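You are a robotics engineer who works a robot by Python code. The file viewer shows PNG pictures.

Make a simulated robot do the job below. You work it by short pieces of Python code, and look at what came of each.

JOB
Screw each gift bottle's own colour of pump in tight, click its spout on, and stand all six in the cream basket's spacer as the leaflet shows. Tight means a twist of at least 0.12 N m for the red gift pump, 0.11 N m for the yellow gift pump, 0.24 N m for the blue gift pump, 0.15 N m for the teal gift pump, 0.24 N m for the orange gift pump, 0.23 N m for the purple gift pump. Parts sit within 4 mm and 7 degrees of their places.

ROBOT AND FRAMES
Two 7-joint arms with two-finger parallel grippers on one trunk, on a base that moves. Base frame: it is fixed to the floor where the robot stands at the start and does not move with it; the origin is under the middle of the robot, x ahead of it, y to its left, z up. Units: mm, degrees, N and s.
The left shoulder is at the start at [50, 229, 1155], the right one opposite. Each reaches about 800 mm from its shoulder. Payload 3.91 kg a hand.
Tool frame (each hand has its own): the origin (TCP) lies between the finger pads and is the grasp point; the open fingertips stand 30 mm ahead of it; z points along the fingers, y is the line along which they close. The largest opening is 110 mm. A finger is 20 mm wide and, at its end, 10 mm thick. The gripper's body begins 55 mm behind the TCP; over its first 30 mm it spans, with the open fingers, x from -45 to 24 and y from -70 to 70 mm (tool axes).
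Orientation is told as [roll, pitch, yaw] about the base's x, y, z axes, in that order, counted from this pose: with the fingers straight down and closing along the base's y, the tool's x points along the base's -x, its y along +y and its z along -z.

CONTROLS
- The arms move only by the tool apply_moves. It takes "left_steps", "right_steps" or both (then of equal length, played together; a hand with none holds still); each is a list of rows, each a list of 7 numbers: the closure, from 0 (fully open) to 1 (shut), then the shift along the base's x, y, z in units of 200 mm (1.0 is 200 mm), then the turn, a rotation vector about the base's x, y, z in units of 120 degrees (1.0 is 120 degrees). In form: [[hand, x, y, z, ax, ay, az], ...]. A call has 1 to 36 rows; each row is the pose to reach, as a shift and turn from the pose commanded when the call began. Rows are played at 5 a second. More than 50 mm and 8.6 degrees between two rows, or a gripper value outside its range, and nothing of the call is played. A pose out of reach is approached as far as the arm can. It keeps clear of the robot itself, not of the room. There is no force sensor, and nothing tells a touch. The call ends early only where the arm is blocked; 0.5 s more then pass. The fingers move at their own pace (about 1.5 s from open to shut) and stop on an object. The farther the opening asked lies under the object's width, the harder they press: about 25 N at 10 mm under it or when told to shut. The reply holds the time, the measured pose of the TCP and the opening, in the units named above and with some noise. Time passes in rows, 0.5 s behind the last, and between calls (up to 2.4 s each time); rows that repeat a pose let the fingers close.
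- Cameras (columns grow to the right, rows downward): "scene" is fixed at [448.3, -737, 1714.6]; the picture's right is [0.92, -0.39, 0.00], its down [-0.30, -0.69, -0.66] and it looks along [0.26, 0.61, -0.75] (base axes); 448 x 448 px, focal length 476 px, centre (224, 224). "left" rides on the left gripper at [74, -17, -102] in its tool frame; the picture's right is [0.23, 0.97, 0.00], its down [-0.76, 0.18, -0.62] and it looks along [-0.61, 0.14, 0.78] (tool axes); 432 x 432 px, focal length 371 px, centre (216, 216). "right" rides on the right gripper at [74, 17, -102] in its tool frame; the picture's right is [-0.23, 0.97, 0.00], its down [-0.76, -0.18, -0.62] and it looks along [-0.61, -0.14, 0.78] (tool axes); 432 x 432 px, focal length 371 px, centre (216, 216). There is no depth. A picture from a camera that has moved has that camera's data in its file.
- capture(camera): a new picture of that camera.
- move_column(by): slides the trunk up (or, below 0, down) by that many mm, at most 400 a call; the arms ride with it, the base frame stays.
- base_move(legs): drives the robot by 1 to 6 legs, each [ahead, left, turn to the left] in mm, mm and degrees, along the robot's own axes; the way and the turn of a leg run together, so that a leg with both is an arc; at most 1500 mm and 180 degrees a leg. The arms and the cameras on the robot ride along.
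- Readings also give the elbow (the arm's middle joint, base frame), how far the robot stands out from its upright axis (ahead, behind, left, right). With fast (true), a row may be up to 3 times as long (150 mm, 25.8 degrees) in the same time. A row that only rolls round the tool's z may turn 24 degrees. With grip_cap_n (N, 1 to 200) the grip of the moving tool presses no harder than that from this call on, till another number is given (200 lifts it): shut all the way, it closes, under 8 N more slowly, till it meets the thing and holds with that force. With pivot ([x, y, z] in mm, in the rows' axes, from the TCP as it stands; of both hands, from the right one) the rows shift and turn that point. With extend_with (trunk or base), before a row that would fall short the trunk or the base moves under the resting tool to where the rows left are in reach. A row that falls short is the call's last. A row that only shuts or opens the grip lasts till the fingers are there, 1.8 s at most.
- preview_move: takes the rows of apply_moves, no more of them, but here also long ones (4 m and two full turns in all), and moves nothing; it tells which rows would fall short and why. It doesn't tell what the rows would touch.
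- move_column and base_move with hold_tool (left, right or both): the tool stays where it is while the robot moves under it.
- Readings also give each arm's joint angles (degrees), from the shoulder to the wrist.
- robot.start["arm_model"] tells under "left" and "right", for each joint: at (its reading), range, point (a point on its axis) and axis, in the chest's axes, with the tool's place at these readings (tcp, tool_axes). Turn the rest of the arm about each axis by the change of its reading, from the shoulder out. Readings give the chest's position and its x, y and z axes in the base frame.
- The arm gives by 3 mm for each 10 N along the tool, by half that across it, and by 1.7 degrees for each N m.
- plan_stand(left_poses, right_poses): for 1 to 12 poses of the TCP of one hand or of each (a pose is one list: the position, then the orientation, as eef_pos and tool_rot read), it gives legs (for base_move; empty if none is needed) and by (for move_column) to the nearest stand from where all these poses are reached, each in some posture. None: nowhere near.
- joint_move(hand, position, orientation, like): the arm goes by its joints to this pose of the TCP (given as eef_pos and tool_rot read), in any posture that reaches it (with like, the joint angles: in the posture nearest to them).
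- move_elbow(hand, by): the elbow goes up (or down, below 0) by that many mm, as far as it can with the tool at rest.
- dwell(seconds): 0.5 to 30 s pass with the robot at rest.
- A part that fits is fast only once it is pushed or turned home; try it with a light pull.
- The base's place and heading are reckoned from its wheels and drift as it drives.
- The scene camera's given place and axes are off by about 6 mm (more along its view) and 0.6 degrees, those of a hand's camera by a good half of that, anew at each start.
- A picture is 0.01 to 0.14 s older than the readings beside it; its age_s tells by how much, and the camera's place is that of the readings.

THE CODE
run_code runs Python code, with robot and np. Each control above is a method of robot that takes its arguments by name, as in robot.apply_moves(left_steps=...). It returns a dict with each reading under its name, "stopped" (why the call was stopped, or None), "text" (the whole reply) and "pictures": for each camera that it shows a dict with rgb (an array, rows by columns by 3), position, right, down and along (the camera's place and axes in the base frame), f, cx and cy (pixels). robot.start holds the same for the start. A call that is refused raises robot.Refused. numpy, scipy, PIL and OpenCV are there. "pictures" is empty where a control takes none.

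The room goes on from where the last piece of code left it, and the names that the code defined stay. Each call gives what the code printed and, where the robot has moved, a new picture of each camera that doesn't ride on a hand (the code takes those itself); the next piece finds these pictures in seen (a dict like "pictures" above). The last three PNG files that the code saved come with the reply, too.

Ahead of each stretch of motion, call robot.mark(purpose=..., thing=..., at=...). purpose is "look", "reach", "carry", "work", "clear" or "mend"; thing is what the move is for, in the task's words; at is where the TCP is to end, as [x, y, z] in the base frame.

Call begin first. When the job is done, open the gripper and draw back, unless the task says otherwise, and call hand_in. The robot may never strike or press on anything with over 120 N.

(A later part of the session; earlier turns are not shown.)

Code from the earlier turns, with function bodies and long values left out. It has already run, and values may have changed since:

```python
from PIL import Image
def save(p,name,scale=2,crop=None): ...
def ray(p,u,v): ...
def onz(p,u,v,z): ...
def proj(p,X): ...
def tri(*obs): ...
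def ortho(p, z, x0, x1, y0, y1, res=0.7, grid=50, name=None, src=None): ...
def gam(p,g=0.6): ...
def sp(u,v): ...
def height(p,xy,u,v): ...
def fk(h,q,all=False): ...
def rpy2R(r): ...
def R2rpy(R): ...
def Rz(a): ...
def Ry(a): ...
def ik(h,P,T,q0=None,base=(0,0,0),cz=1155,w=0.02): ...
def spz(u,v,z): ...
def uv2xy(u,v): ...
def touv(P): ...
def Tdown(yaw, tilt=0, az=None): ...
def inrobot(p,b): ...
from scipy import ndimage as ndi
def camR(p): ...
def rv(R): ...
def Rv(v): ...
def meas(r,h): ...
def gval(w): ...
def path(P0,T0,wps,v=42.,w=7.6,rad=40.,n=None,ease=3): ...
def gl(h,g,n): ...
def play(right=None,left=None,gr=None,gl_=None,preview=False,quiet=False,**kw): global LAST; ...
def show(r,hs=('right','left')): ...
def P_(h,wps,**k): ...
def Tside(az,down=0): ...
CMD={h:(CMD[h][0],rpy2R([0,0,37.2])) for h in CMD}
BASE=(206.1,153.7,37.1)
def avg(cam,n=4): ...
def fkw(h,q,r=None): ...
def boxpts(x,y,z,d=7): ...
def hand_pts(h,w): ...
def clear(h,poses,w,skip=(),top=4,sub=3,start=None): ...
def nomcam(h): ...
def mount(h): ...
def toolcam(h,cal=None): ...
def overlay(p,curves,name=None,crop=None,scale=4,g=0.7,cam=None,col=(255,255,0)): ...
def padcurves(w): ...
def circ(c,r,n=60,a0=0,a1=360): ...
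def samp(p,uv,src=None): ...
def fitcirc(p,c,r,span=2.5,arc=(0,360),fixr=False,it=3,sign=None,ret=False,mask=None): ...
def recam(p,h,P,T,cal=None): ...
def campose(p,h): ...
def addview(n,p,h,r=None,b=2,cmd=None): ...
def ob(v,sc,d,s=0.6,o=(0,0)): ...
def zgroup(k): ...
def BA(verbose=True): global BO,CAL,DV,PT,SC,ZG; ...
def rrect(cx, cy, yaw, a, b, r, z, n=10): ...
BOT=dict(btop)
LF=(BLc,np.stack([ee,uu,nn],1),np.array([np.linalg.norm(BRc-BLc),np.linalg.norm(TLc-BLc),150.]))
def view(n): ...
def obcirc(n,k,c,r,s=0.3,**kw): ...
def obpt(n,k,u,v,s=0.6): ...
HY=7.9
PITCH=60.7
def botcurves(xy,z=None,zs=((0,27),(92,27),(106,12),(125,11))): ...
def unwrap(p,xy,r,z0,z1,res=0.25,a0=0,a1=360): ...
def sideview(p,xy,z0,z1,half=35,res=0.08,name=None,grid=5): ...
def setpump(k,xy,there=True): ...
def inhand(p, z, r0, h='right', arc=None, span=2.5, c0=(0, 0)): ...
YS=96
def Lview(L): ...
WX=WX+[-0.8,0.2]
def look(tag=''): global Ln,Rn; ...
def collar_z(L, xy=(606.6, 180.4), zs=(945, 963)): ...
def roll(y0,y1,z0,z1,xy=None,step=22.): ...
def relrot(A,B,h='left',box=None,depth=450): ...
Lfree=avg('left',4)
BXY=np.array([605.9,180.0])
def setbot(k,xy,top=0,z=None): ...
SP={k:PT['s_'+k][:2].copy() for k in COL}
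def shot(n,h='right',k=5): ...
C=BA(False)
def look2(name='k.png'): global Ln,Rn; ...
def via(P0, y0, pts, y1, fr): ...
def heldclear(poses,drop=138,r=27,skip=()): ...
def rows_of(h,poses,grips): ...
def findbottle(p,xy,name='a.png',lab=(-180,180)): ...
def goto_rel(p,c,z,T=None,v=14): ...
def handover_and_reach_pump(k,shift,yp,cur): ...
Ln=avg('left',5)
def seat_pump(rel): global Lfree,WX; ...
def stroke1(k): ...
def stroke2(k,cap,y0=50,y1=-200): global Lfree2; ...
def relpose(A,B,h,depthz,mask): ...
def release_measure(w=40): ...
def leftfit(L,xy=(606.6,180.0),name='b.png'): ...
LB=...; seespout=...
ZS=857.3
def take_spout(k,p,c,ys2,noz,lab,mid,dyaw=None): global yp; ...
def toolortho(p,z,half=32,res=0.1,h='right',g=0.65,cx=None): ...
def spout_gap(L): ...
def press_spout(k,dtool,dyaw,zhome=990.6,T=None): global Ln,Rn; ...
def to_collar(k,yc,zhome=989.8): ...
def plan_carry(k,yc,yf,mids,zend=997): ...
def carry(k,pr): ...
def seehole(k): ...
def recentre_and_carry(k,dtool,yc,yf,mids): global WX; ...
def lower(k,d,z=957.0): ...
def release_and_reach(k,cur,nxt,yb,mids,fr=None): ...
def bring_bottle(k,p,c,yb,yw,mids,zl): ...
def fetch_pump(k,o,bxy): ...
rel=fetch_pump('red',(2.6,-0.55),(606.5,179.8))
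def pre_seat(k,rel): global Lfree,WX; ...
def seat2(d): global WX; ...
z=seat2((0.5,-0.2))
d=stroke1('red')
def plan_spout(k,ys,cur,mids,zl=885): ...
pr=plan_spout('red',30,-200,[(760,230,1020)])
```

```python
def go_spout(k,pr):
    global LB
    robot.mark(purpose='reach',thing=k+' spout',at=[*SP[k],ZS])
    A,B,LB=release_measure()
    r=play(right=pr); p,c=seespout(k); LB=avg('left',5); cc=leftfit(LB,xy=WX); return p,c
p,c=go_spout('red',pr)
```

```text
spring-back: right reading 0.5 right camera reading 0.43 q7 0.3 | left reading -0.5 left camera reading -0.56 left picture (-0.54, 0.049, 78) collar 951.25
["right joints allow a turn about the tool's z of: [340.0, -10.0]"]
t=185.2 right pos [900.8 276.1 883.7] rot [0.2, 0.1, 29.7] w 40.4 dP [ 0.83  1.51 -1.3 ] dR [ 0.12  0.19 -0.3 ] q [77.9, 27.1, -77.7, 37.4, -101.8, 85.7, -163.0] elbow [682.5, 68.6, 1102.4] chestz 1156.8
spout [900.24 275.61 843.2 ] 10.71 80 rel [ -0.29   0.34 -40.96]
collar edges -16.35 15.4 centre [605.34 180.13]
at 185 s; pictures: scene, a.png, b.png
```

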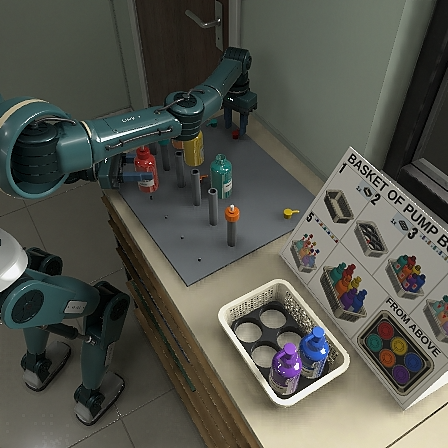

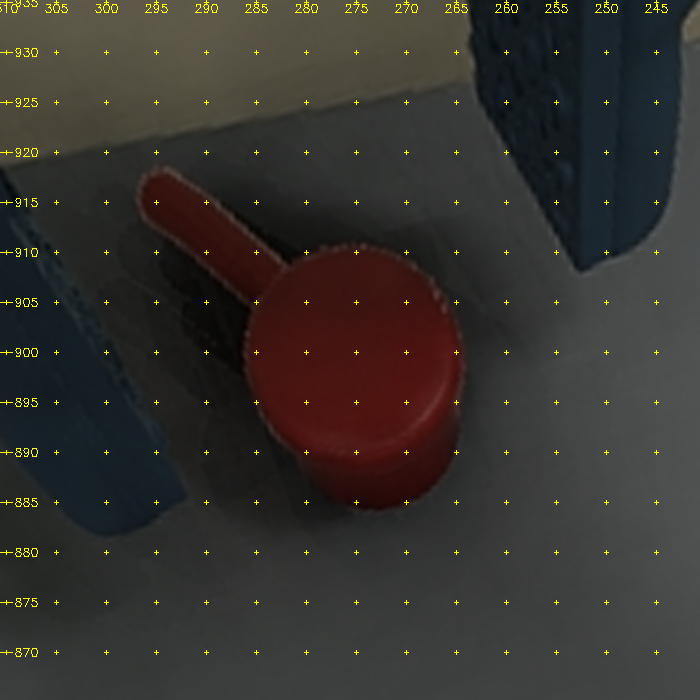

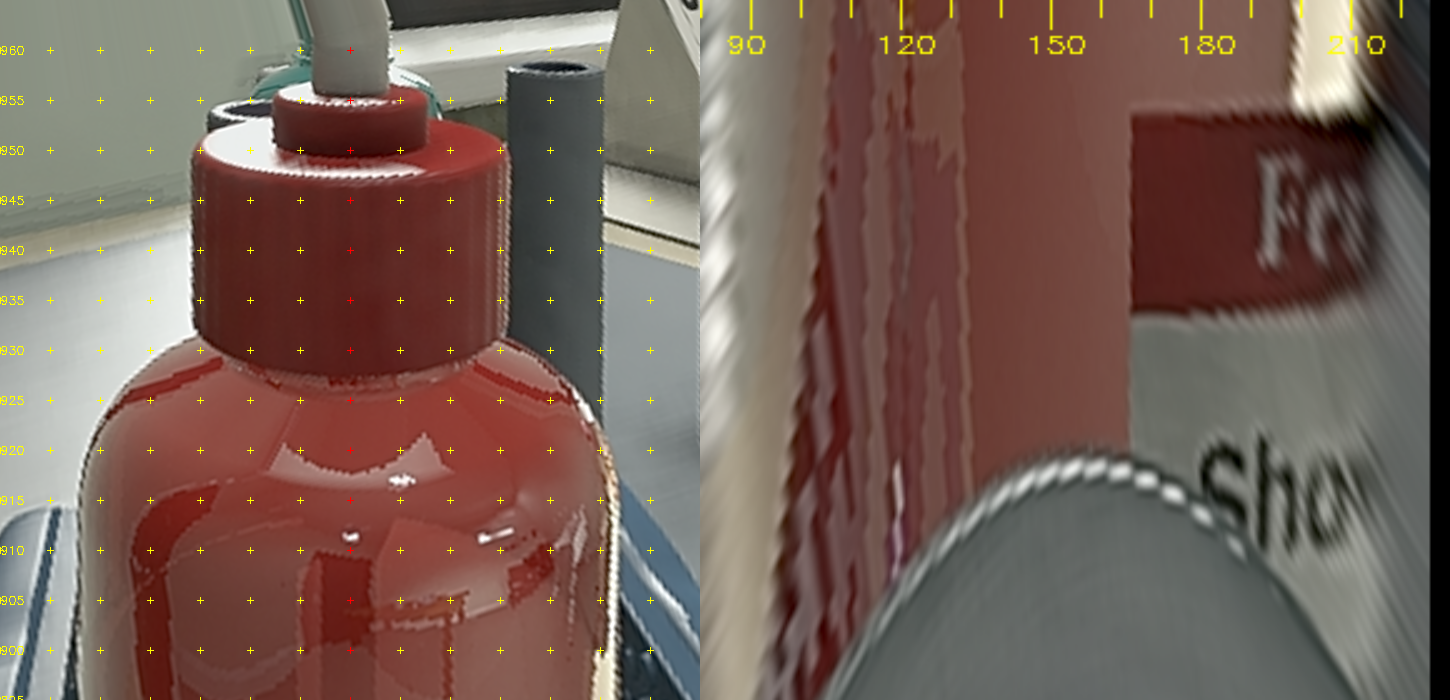

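```python
o=take_spout('red',p,c,30,50,228.3,[(890,272,995),(750,225,1028)])
```

```text
before close (array([ 0.57, -0.04]), 10.81, 70)
width 18.9
closed (array([1.29, 1.03]), 11.04, 73)
right clear: [('wall', (29.2, 'body', 0)), ('b_yellow', (38.8, 'finger', 11)), ('p_teal', (42.0, 'finger', 18)), ('table', (44.7, 'finger', 0))]
28 yaw -151.7
every row is in reach
["right joints allow a turn about the tool's z of: [90.0, -250.0]"]
t=193.4 right pos [ 604.4  179.8 1003.4] rot [0.0, 0.0, -151.6] w 18.9 dP [-0.19  0.34 -1.6 ] dR [0.  0.  0.1] q [83.8, 61.3, -73.6, 131.6, -85.0, 100.1, 79.0] elbow [676.3, -111.0, 1141.3] chestz 1150.7
at 193 s; pictures: scene, a.png
```

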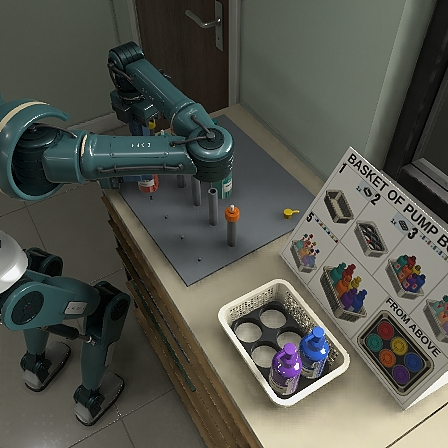

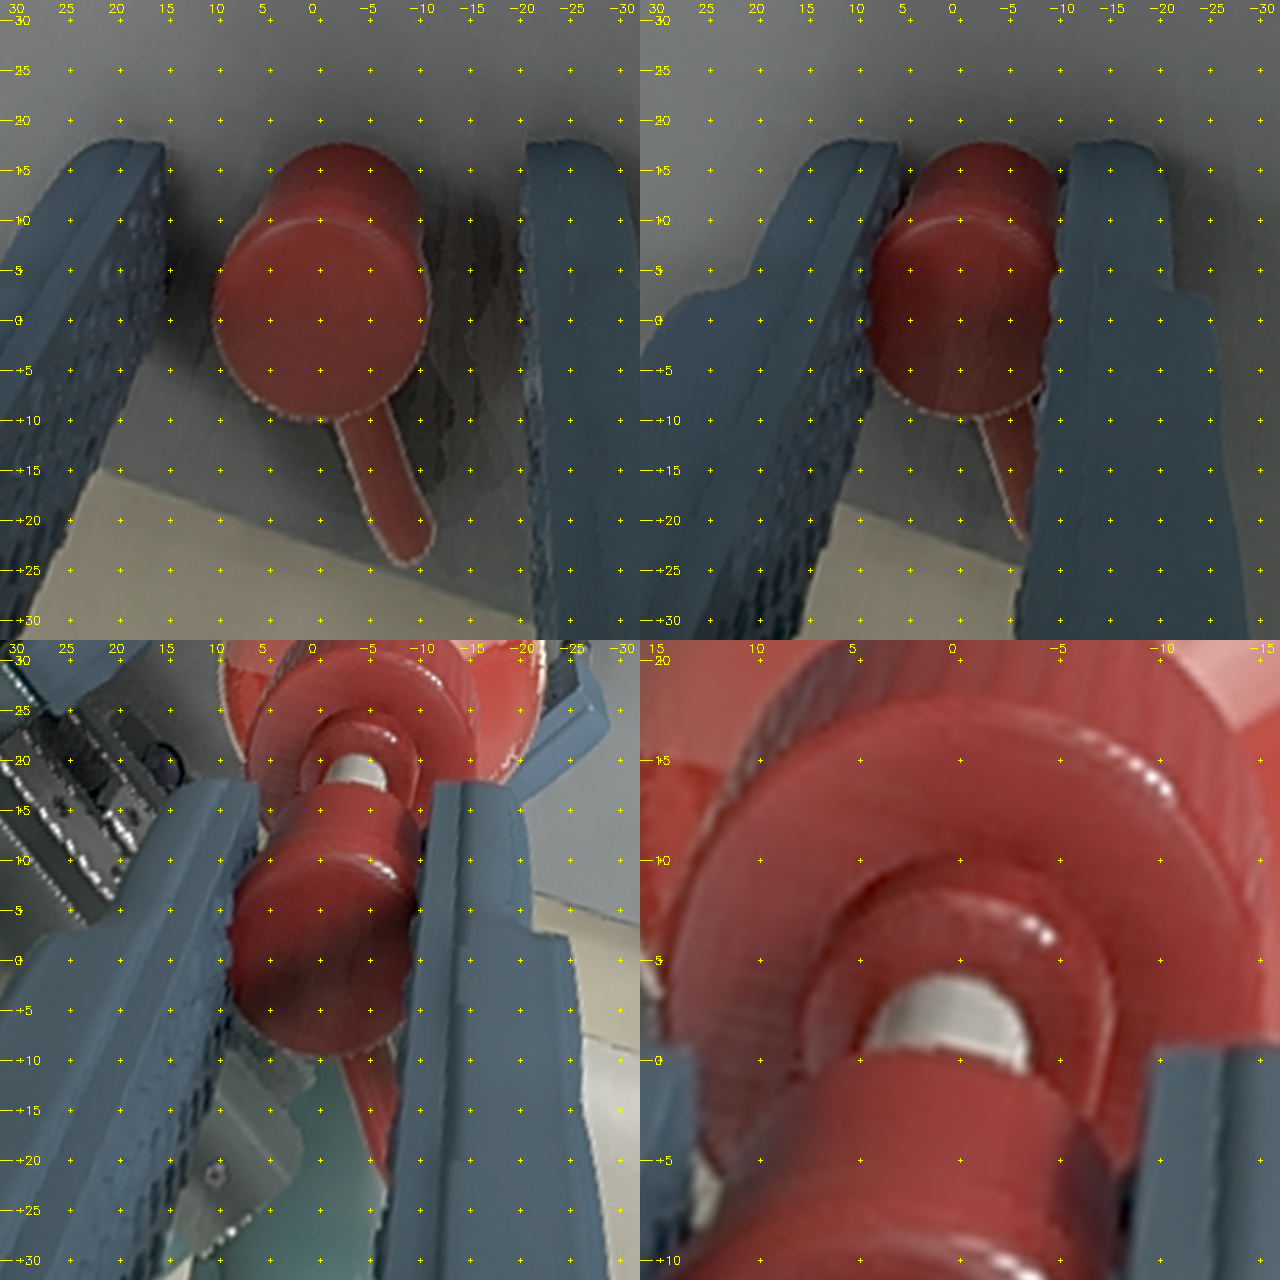

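```python
press_spout('red',(-0.55,-0.85),0.7,zhome=989.8)
```

```text
["right joints allow a turn about the tool's z of: [90.0, -250.0]"]
t=195.1 right pos [603.9 180.  988.5] rot [0.1, 0.2, -151.2] w 18.9 dP [0.19 0.06 5.2 ] dR [ 0.01 -0.22 -0.2 ] q [81.6, 61.2, -74.8, 131.9, -87.9, 98.5, 78.5] elbow [674.3, -110.1, 1133.4] chestz 1152.1
["right joints allow a turn about the tool's z of: [90.0, -250.0]"]
t=196.2 right pos [601.8 179.9 989.3] rot [0.0, 0.0, -151.0] w 18.9 dP [-1.91 -0.04 -3.  ] dR [0. 0. 0.] q [81.8, 61.0, -74.6, 132.0, -87.5, 98.9, 78.8] elbow [676.0, -106.7, 1133.0] chestz 1151.3
pressed z 988.5 pulled z 989.3
at 196 s; pictures: scene, k.png
```

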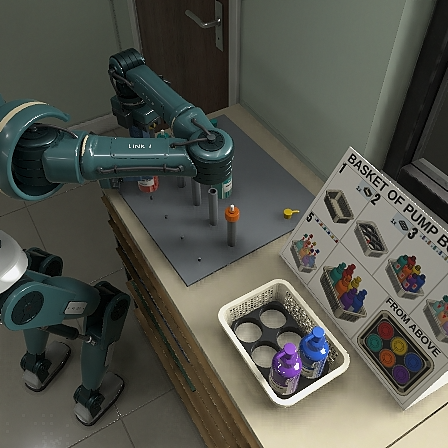

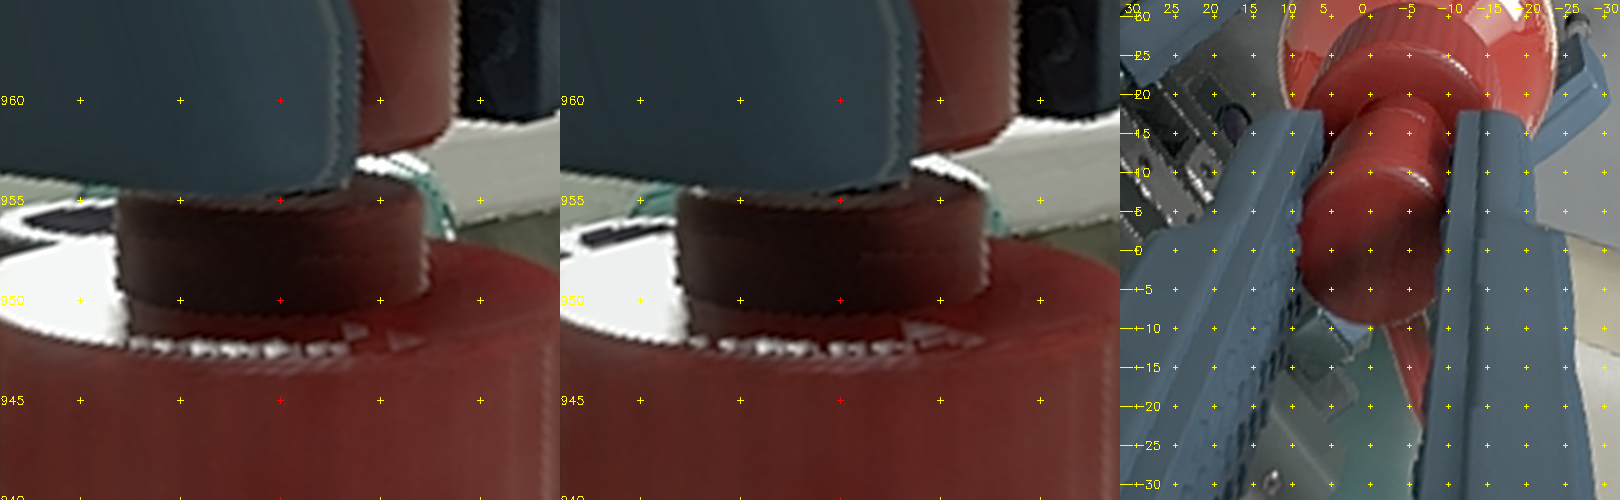

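```python
def finish(k,yc,lab,mids):
    global WX
    P0,T0=CMD['right']; WX=(P0+T0@np.array([0.5,0,0]))[:2]
    o=to_collar(k,yc); d=o[0]-np.array([1.4,0.5])
    if not(abs(o[1]-10.5)<0.5 and np.linalg.norm(d)<3): print('fit unsure'); return None,None
    yf=yc+((HY+180-lab+180)%360-180); print('final yaw',yf)
    return recentre_and_carry(k,d*(np.linalg.norm(d)>0.8),yc,yf,mids)
HY=7.4; HC=np.array([702.2,-378.2]); HOLE={k:HC+(Rz(HY)@[a*PITCH/2,b*PITCH,0])[:2] for k,(a,b) in dict(red=(1,1),yellow=(1,0),blue=(1,-1),teal=(-1,1),orange=(-1,0),purple=(-1,-1)).items()}
ZK=844
p,d=finish('red',-151,228.3,[(640,-40,1085),(690,-220,1075)]); print(d)
```

```text
spout top in hand (array([2.73, 1.29]), 10.46, 73)
final yaw -191.9
21
load clear: [('lefthand', (11.2, 3)), ('basket', (16.9, 18)), ('p_orange', (31.7, 11)), ('p_teal', (38.4, 1))]
right clear: [('lefthand', (41.2, 'finger', 0)), ('p_purple', (54.5, 'finger', 0)), ('p_teal', (55.6, 'finger', 0)), ('b_blue', (75.7, 'finger', 20))]
every row is in reach
["left joints allow a turn about the tool's z of: [130.0, -110.0]", "right joints allow a turn about the tool's z of: [160.0, -180.0]"]
t=204.0 right pos [ 724.2 -313.9  997.4] rot [0.1, 0.0, 167.8] w 31.0 dP [-0.28  0.2   0.4 ] dR [-0.1   0.02 -0.3 ] q [74.4, 124.4, -80.7, 88.8, -81.2, 86.6, 14.0] elbow [423.1, -301.4, 1202.5] chestz 1156.3
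t=204.0 left pos [596.7 183.9 894.5] rot [5.3, 89.9, 163.3] w 79.6 dP [-0.83  0.65 -0.5 ] dR [0.03 0.1  0.  ] q [39.7, 7.7, -94.8, 100.2, -52.3, -36.1, -88.4] elbow [251.8, 501.3, 917.5] chestz 1156.3
yellow [-0.18  1.78] 27.96 40
teal [-0.46  2.51] 28.59 36
orange [0.02 1.7 ] 28.06 63
own [-0.5   2.13] 90 rel [-0.18  2.2 ]
foot rel [-0.06  0.29] 61 P [ 724.16 -314.17  997.21]
[-0.12  1.91]
at 204 s; pictures: scene, a.png, r.png
```

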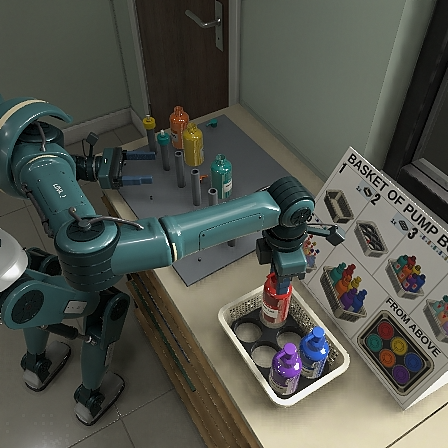

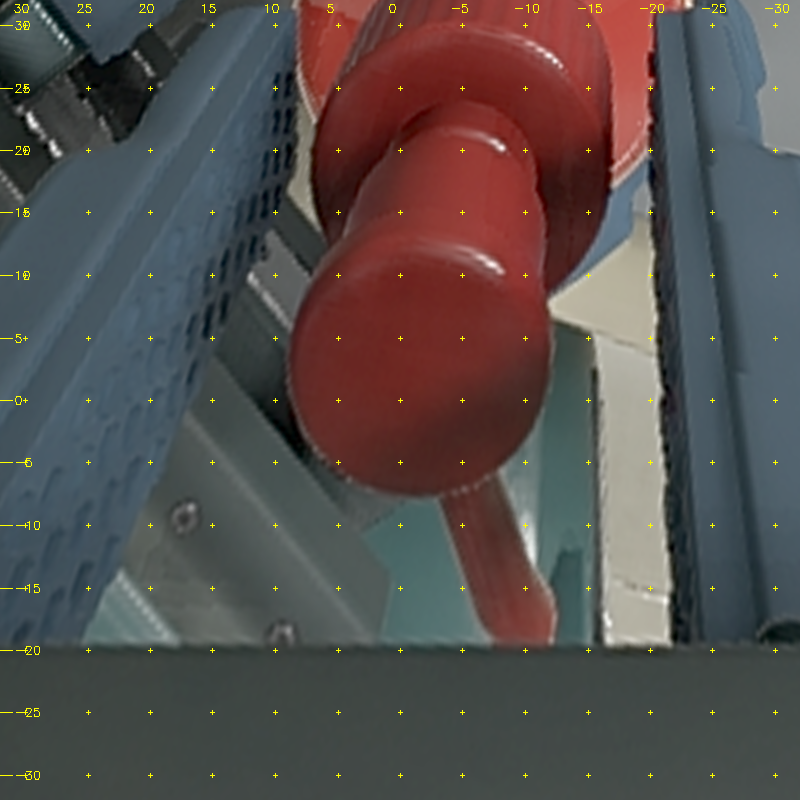

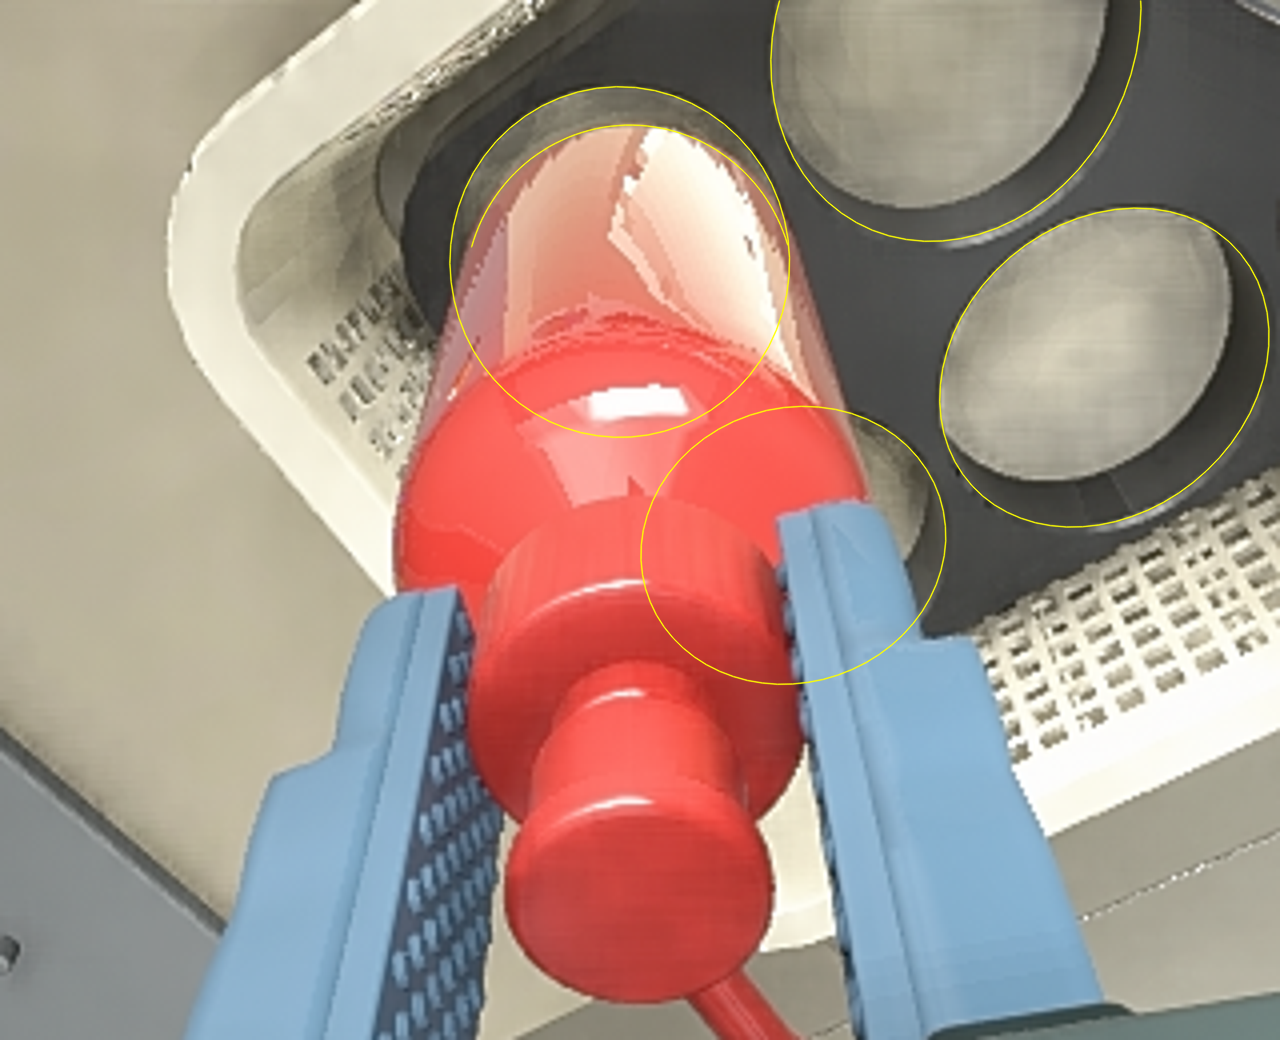

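```python
p=lower('red',(-0.2,1.8))
for n in('R2','R10'): 
    for k in('yellow','teal','orange'):
        try: print(n,k,fitcirc(view(n),[*(BOT[k]+[1,1.5]),947.5],11.5,span=3))
        except Exception as e: pass
```

```text
["right joints allow a turn about the tool's z of: [160.0, -180.0]"]
t=205.8 right pos [ 725.6 -311.7  956.7] rot [0.1, 0.1, 167.8] w 31.0 dP [ 1.32  0.6  -0.3 ] dR [-0.12 -0.08 -0.3 ] q [76.0, 123.5, -87.8, 89.4, -82.2, 80.5, 14.6] elbow [428.6, -305.7, 1196.3] chestz 1154.8
cam z [ 0.25  1.34 -0.65]
R2 yellow (array([751.81, 228.8 , 947.5 ]), np.float64(10.757110643207284), 73)
R2 teal (array([772.84,  80.83, 947.5 ]), np.float64(11.28447820930438), 56)
R2 orange (array([744.89, 312.6 , 947.5 ]), np.float64(10.933802597162977), 68)
R10 yellow (array([751.74, 229.31, 947.5 ]), np.float64(11.18578602224565), 34)
R10 teal (array([770.18,  77.55, 947.5 ]), np.float64(14.489036113735017), 25)
R10 orange (array([746.67, 315.35, 947.5 ]), np.float64(10.914254748239264), 53)
at 206 s; pictures: scene, r.png
```

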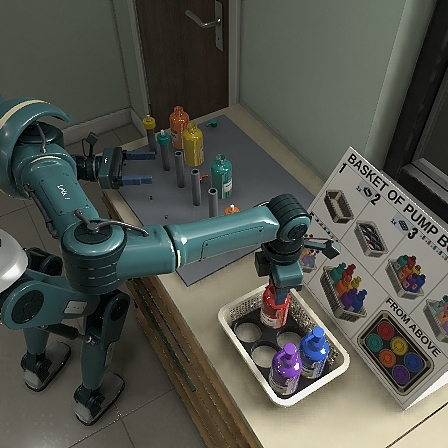

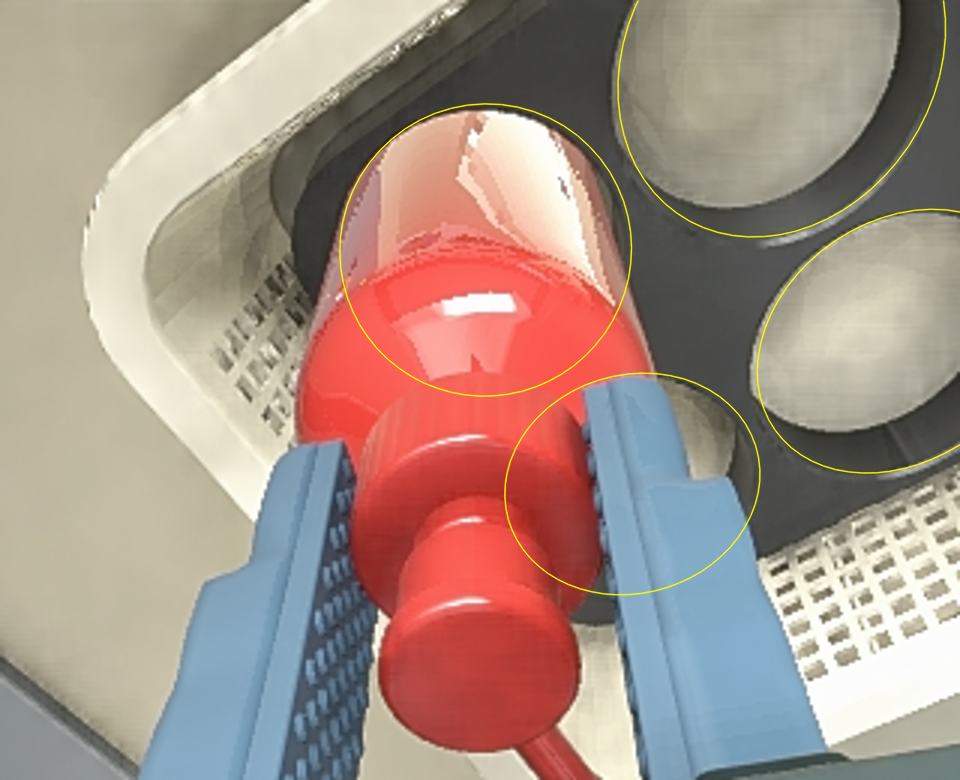

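```python
BOT['yellow']=np.array([751.8,229.0]); BOT['teal']=np.array([772.8,80.8]); BOT['orange']=np.array([745.3,313.3])
for k in('yellow','teal','orange'): setbot(k,BOT[k])
p,c=release_and_reach('red',-191.9,'yellow',-178,[(735,-60,1045)])
```

```text
19
right clear: [('b_orange', (30.2, 'finger', 16)), ('b_red', (31.8, 'finger', 0)), ('b_teal', (55.0, 'finger', 10)), ('p_teal', (56.4, 'finger', 16))]
every row is in reach
spout top before/after letting go (array([1.05, 0.73]), 10.35, 64) (array([1.28, 0.29]), 10.42, 65)
["right joints allow a turn about the tool's z of: [90.0, -250.0]"]
t=210.8 right pos [752.  229.8 992.7] rot [-0.1, -0.1, -178.2] w 41.6 dP [0.2 0.8 0.7] dR [ 0.1  0.1 -0.2] q [78.6, 51.0, -69.7, 97.1, -95.7, 102.0, 79.6] elbow [689.3, -56.0, 1120.3] chestz 1154.3
neck [752.45 228.09 947.5 ] 11.38 73
rel [ 0.73 -1.71]
at 211 s; pictures: scene, a.png
```

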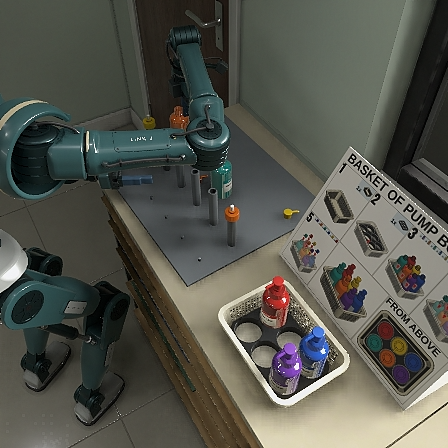

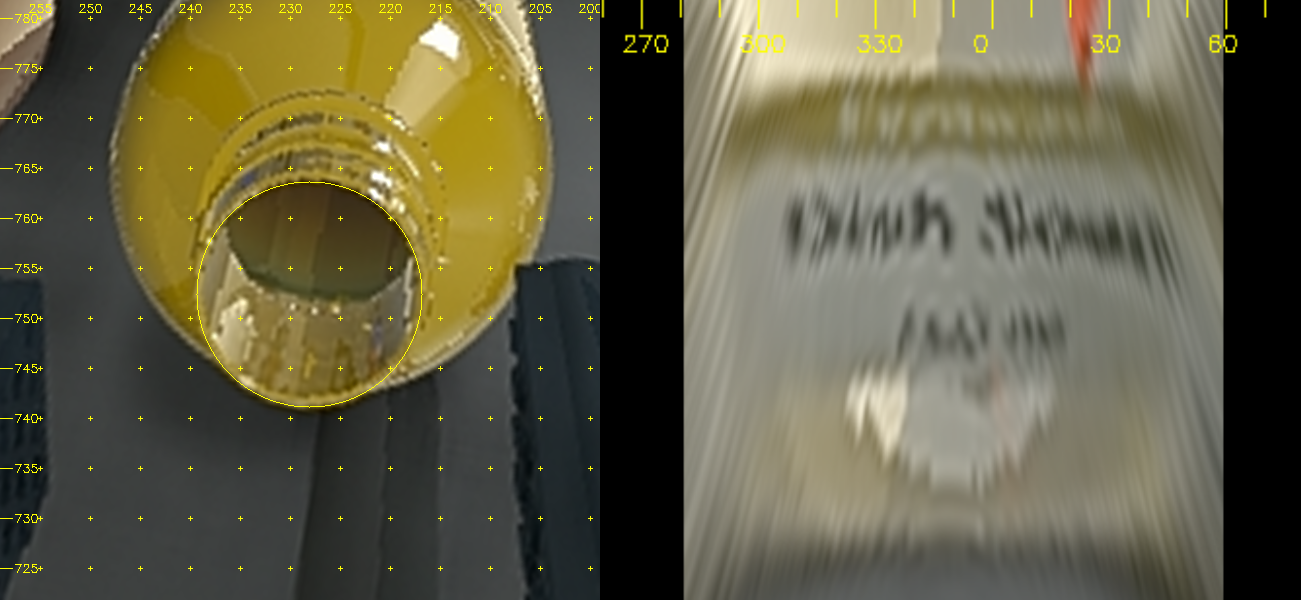

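```python
GW=np.array([605.9,179.6])
bring_bottle('yellow',p,c,-178,12,[],1110)
```

```text
neck in hand (array([-0.42,  0.28]), 11.57, 85) 23.4
30
load clear: [('lefthand', (12.7, 24)), ('p_teal', (15.0, 15)), ('b_orange', (32.3, 1)), ('p_purple', (49.1, 28))]
right clear: [('lefthand', (30.4, 'finger', 29)), ('b_orange', (46.1, 'finger', 0)), ('p_teal', (49.8, 'finger', 29)), ('p_purple', (57.5, 'finger', 29))]
every row is in reach
["right joints allow a turn about the tool's z of: [250.0, -80.0]"]
t=218.9 right pos [606.2 180.  963.2] rot [0.1, 0.2, 12.0] w 23.4 dP [0.41 0.42 0.3 ] dR [ 0.06  0.22 -0.  ] q [85.8, 62.3, -86.3, 131.8, -91.3, 91.3, -85.3] elbow [673.3, -110.4, 1146.4] chestz 1157.8
neck in hand (array([-0.56,  0.11]), 11.55, 85)
at 219 s; pictures: scene, a.png
```

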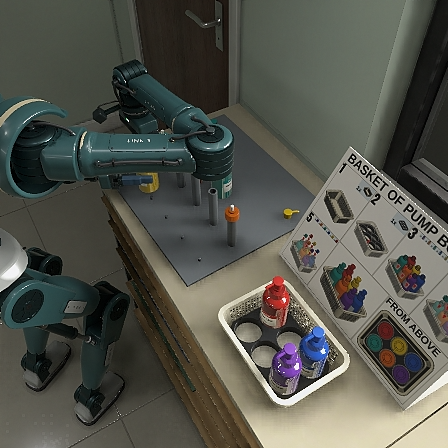

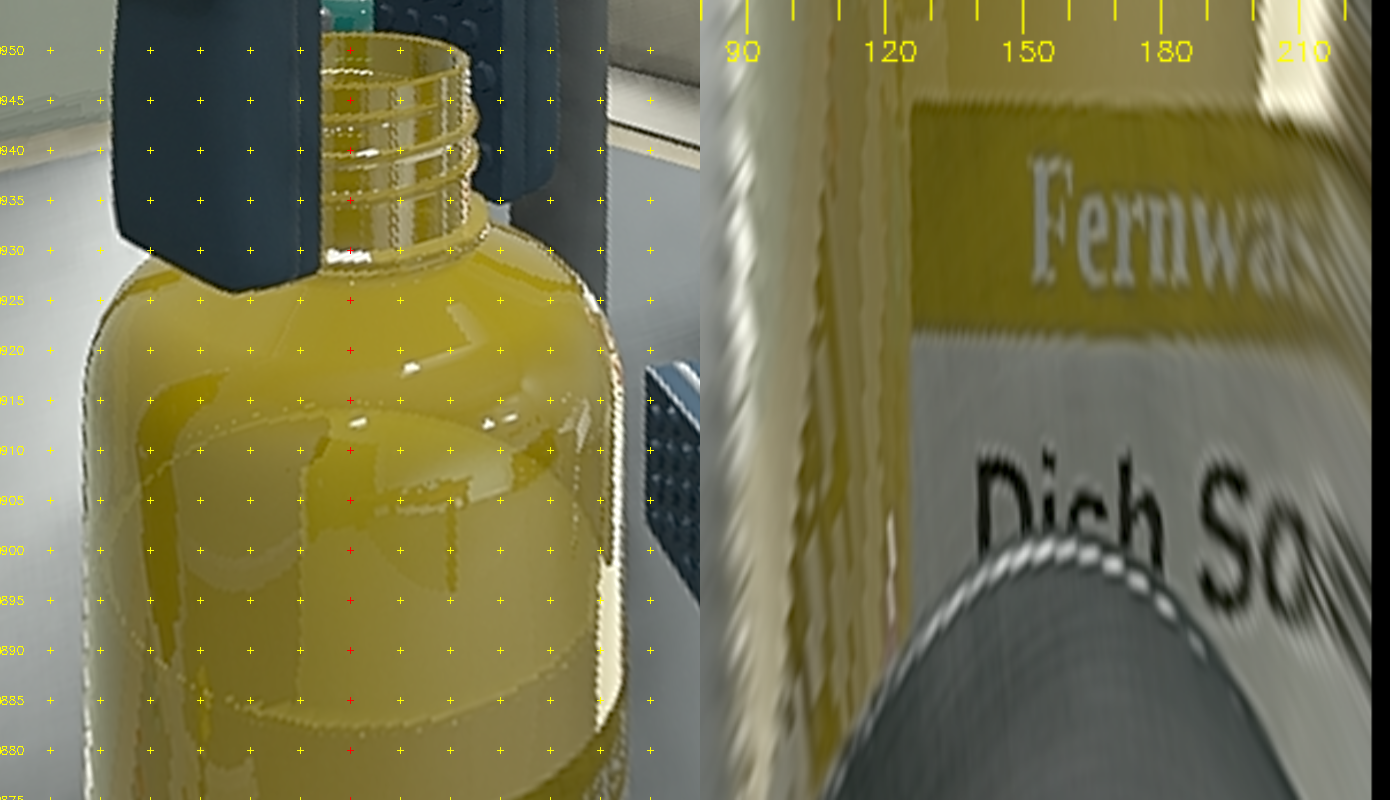

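```python
o=handover_and_reach_pump('yellow',0.5*Rz(60)[:,0]+[0,0,-1.9],70,12)
Ln=avg('left',5); sideview(Lview(Ln),BXY,875,955,35,0.1,'a.png');
```

```text
right clear: [('p_teal', (21.4, 'finger', 4)), ('b_orange', (26.4, 'finger', 10)), ('lefthand', (59.2, 'finger', 0)), ('p_purple', (65.5, 'finger', 0))]
["left joints allow a turn about the tool's z of: [130.0, -110.0]", "right joints allow a turn about the tool's z of: [320.0, -20.0]"]
t=223.1 right pos [658.7 304.  953.5] rot [0.0, 0.0, 69.8] w 46.5 dP [ 0.01 -1.51  0.5 ] dR [ 0.   0.  -0.2] q [85.3, 39.7, -86.3, 103.5, -93.5, 91.5, -149.1] elbow [694.6, 3.1, 1138.4] chestz 1155.1
t=223.1 left pos [597.  184.1 894.5] rot [-34.4, 89.9, 123.8] w 53.9 dP [-0.53  0.85 -0.5 ] dR [0.08 0.06 0.2 ] q [40.2, 7.6, -95.2, 100.2, -52.3, -36.6, -88.0] elbow [252.4, 504.8, 913.9] chestz 1155.1
collar in hand (array([-0.1 ,  0.75]), 15.21, 76) (array([0.59, 0.93]), 3.96, 78)
at 223 s; pictures: scene, r.png, a.png
```

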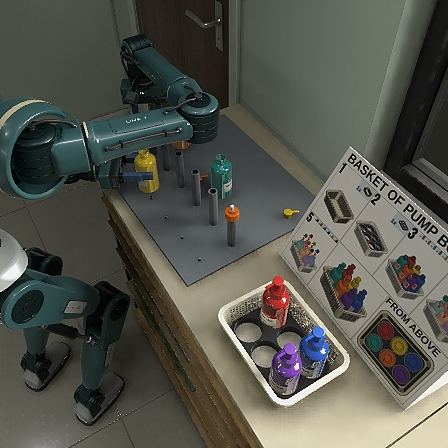

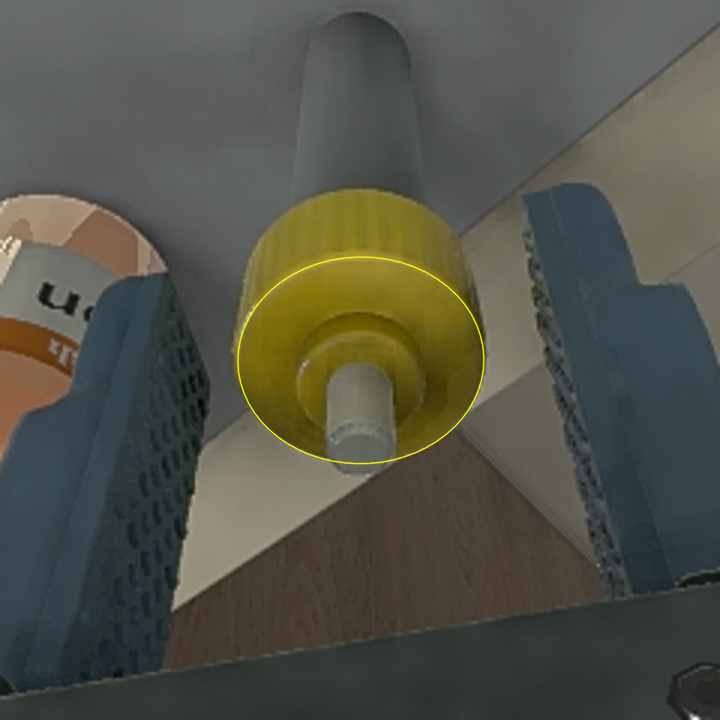

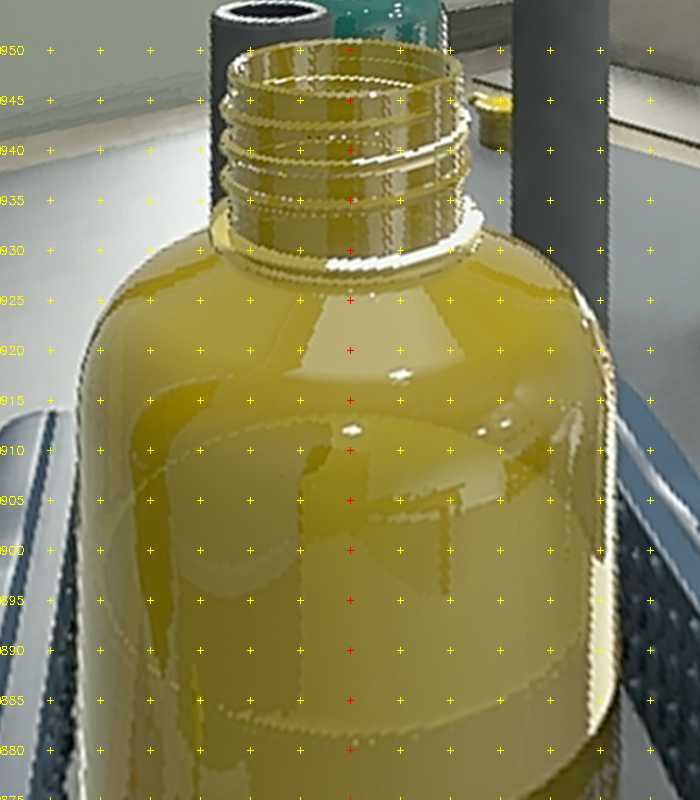

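```python
def pre_seat(k,rel):
    global WX,Lfree
    Lfree=avg('left',4); WX=CMD['right'][0][:2]+rel[0]-np.array([0.4,0.0])
    r=play(right=P_('right',[((*WX,1070),Tdown(YS)),((*WX,982),Tdown(YS))],v=34,rad=10))
    p=shot('Rq_'+k); L=avg('left',4)
    o=inhand(p,13.5,15.6,arc=(-70,250))[0]
    t=toolcam('right'); y=np.arange(-33,33,0.05); x=np.arange(-6,3,0.5)
    X=np.stack([x[:,None]+0*y[None],y[None]+0*x[:,None],0*x[:,None]+0*y[None]+66.],-1)
    I=samp(p,proj(t,X)).mean(0); g=np.linalg.norm(ndi.gaussian_filter1d(I,5,axis=0,order=1),axis=1)
    a=y[(y<-24)][g[y<-24].argmax()]; b=y[y>24][g[y>24].argmax()]
    print('collar',o,'bottle edges',a.round(2),b.round(2),'bottle minus pump in tool y',((a+b)/2-o[1]).round(2),'WX',WX)
    a=sideview(Lview(L),(606.6,180.4),925,960,25,0.06); b=toolortho(p,66,35,0.12,cx=5)
    n=min(len(a),len(b)); Image.fromarray(np.hstack([a[:n],b[:n]])).save('a.png')
rel=fetch_pump('yellow',(0.0,0.8),(606.3,179.8)); assert np.linalg.norm(rel[0])<4
pre_seat('yellow',rel)
```

```text
right clear: [('b_orange', (69.5, 'finger', 0)), ('p_teal', (71.3, 'finger', 0)), ('lefthand', (115.4, 'finger', 0)), ('p_purple', (141.4, 'finger', 7))]
["right joints allow a turn about the tool's z of: [350.0, 0.0]"]
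t=226.4 right pos [ 607.2  179.1 1089.8] rot [0.0, 0.0, 96.0] w 31.4 dP [ 0.9 -0.7  1.8] dR [0. 0. 0.] q [98.5, 59.0, -73.0, 126.2, -71.5, 106.7, -168.1] elbow [678.4, -99.6, 1186.8] chestz 1155.8
collar in hand (array([0.93, 0.56]), 15.48, 69)
shoulder [-2.33  1.42] 26.63 83 neck [-2.28  1.27] 11.17 73
["right joints allow a turn about the tool's z of: [340.0, 0.0]"]
t=228.0 right pos [604.9 180.6 981.1] rot [0.0, 0.0, 95.7] w 31.4 dP [ 1.33 -0.62 -0.9 ] dR [ 0.   0.  -0.3] q [84.3, 61.7, -80.1, 132.0, -88.7, 95.5, -168.5] elbow [673.9, -111.4, 1143.0] chestz 1155.8
collar [0.99 0.58] bottle edges -28.15 25.4 bottle minus pump in tool y -1.95 WX [603.57 181.22]
at 228 s; pictures: scene, r.png, a.png
```

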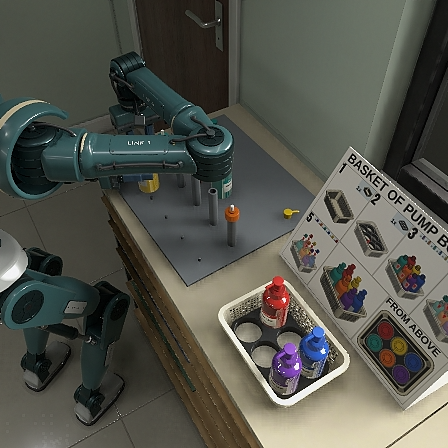

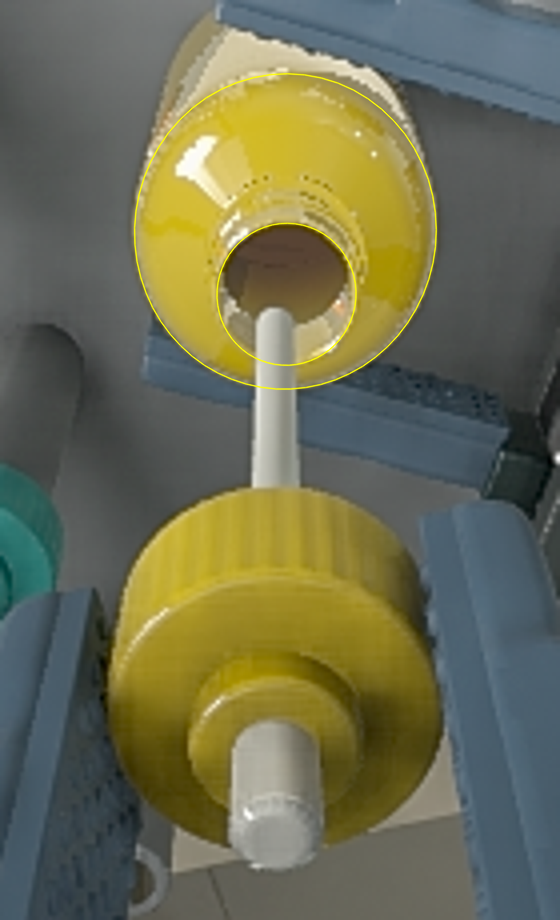

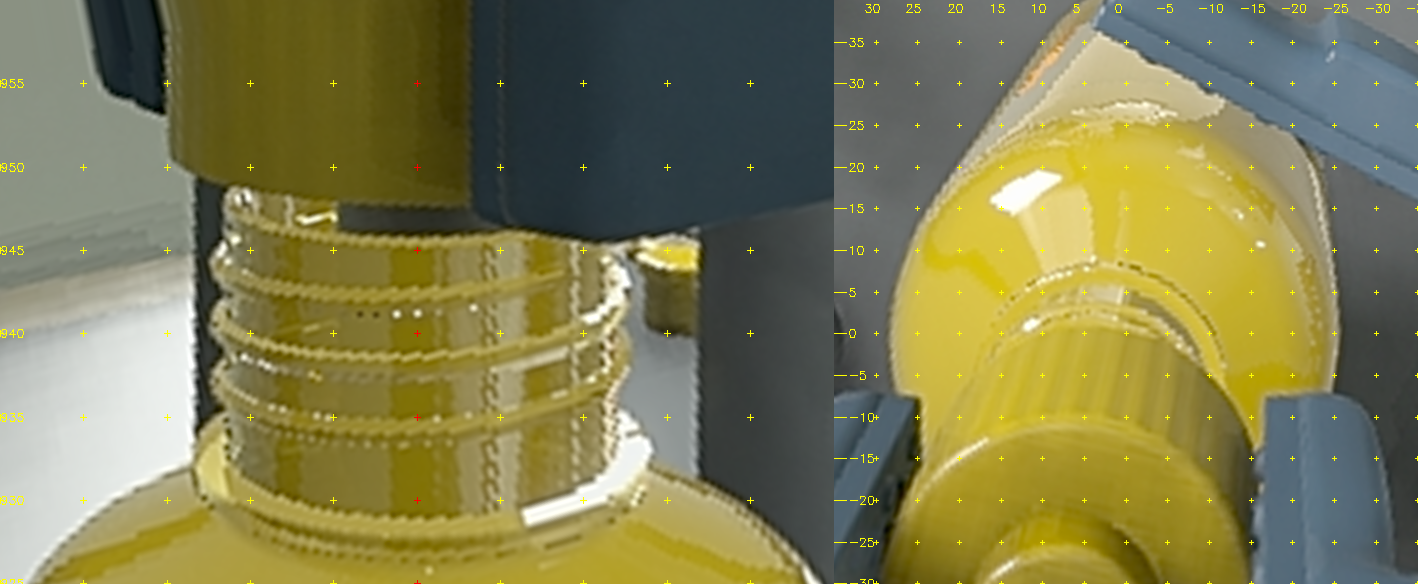

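```python
def seat2(d):
    global WX
    WX=WX+np.array(d); r=play(right=[(np.r_[WX,z],Tdown(YS)) for z in(981,978,973.5,970,967.5,966)],quiet=True); look(); z=collar_z(Ln); print('collar',z); return z
z=seat2((2.0,-0.4)); assert 955.5<z<958
d=stroke1('yellow'); assert d>3.0
stroke2('yellow',12)
```

```text
cam pose [604.3  181.26 968.6 ] [-0.15  0.19 95.82] inhand (array([0.9, 0.6]), 15.35, 75) (array([1.07, 0.56]), 3.91, 73)
collar 957.0
stroke 1: collar 957.0 -> 953.55 left yaw (0.038, 0.023, 67) right lag 0.1
["right joints allow a turn about the tool's z of: [40.0, -300.0]"]
t=241.2 right pos [604.6 180.9 961.4] rot [0.4, 0.3, 160.5] w 31.3 dP [-0.97  0.08  0.46] dR [-0.48 -0.15  0.5 ] q [82.2, 61.5, -81.7, 131.9, -91.9, 94.0, 126.6] elbow [673.8, -110.3, 1131.8] chestz 1153.5
cam pose [603.8  181.09 961.55] [  0.29   0.44 160.57] inhand (array([-2.35,  0.24]), 15.94, 59) (array([-2.42,  0.21]), 4.11, 81)
stroke 2: collar 951.15 left yaw (camera) (-0.441, 0.039, 66) right lag 0.6 left reading -0.5
at 241 s; pictures: scene, k.png
```

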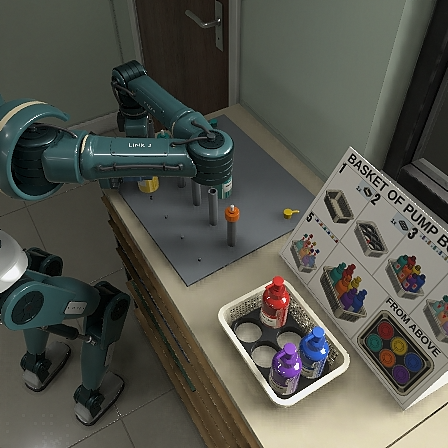

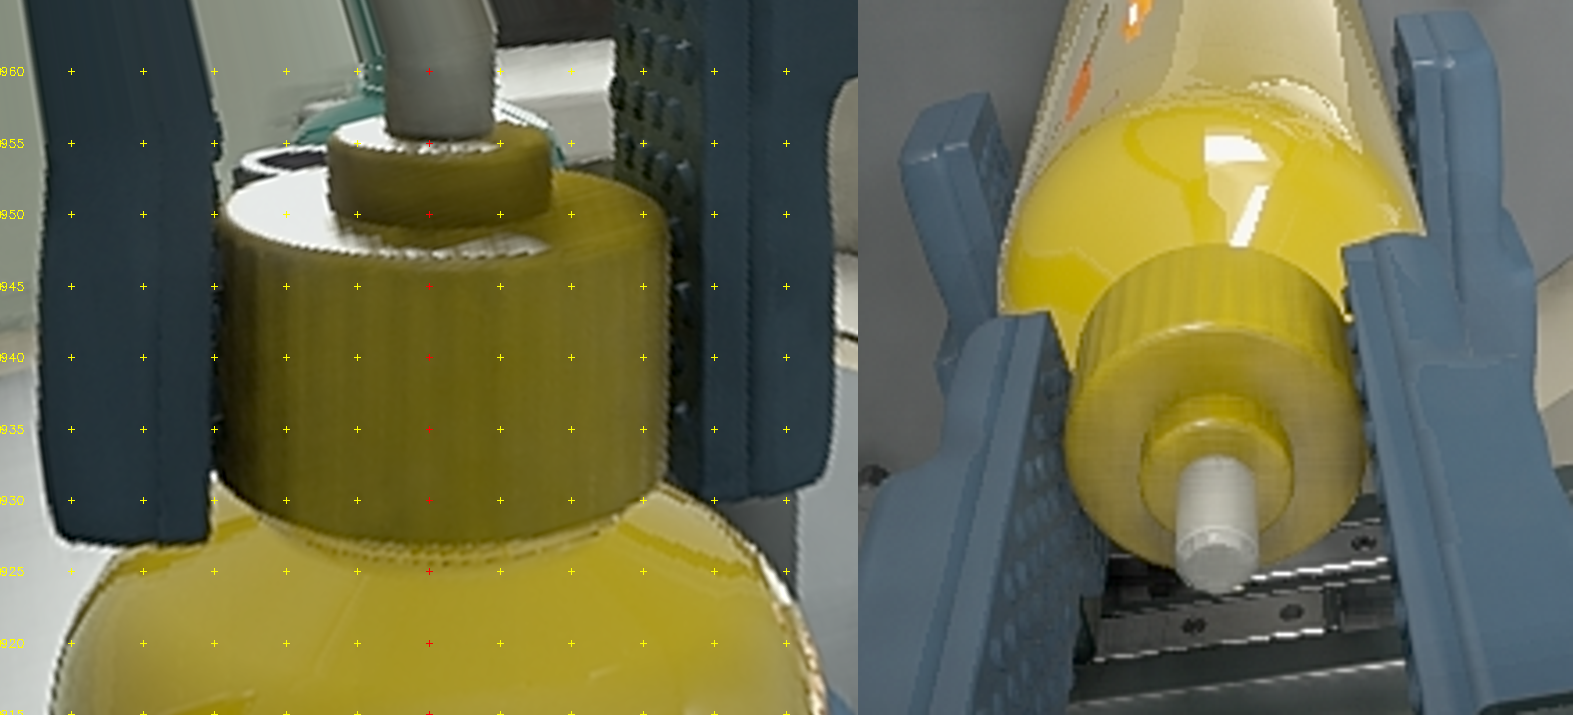

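```python
Q=lambda a,b,c=0: LF[0]+LF[1]@np.array([a,b,c])
overlay(C['R1'],[np.array([Q(0,0),Q(0,300)]),np.array([Q(0,0),Q(200,0)]),np.array([Q(0,0),Q(0,0)+np.array([150,15,0])])]+[circ([*SP['yellow'],843],10.6)],'a.png',(60,190,280,310),6,0.9)
for ys in(-20,-5,8): print(ys,end=' '); clear('right',[(np.r_[SP['yellow'],z],Tdown(ys)) for z in(960,900,ZS)],40,skip=('s_yellow',))
ortho(C['R1'],843.2,860,940,-110,-20,0.15,10,name='b.png');
```

```text
-20 right clear: [('leaflet', (3.9, 'body', 2)), ('table', (4.3, 'finger', 2)), ('b_teal', (57.0, 'cam', 2)), ('p_orange', (64.6, 'cam', 2))]
-5 right clear: [('table', (4.3, 'finger', 2)), ('leaflet', (10.6, 'body', 2)), ('p_orange', (49.6, 'cam', 2)), ('b_teal', (70.4, 'cam', 2))]
8 right clear: [('table', (4.3, 'finger', 2)), ('leaflet', (17.8, 'body', 2)), ('p_orange', (48.1, 'cam', 2)), ('p_red', (67.2, 'cam', 2))]
at 241 s; pictures: a.png, b.png
```

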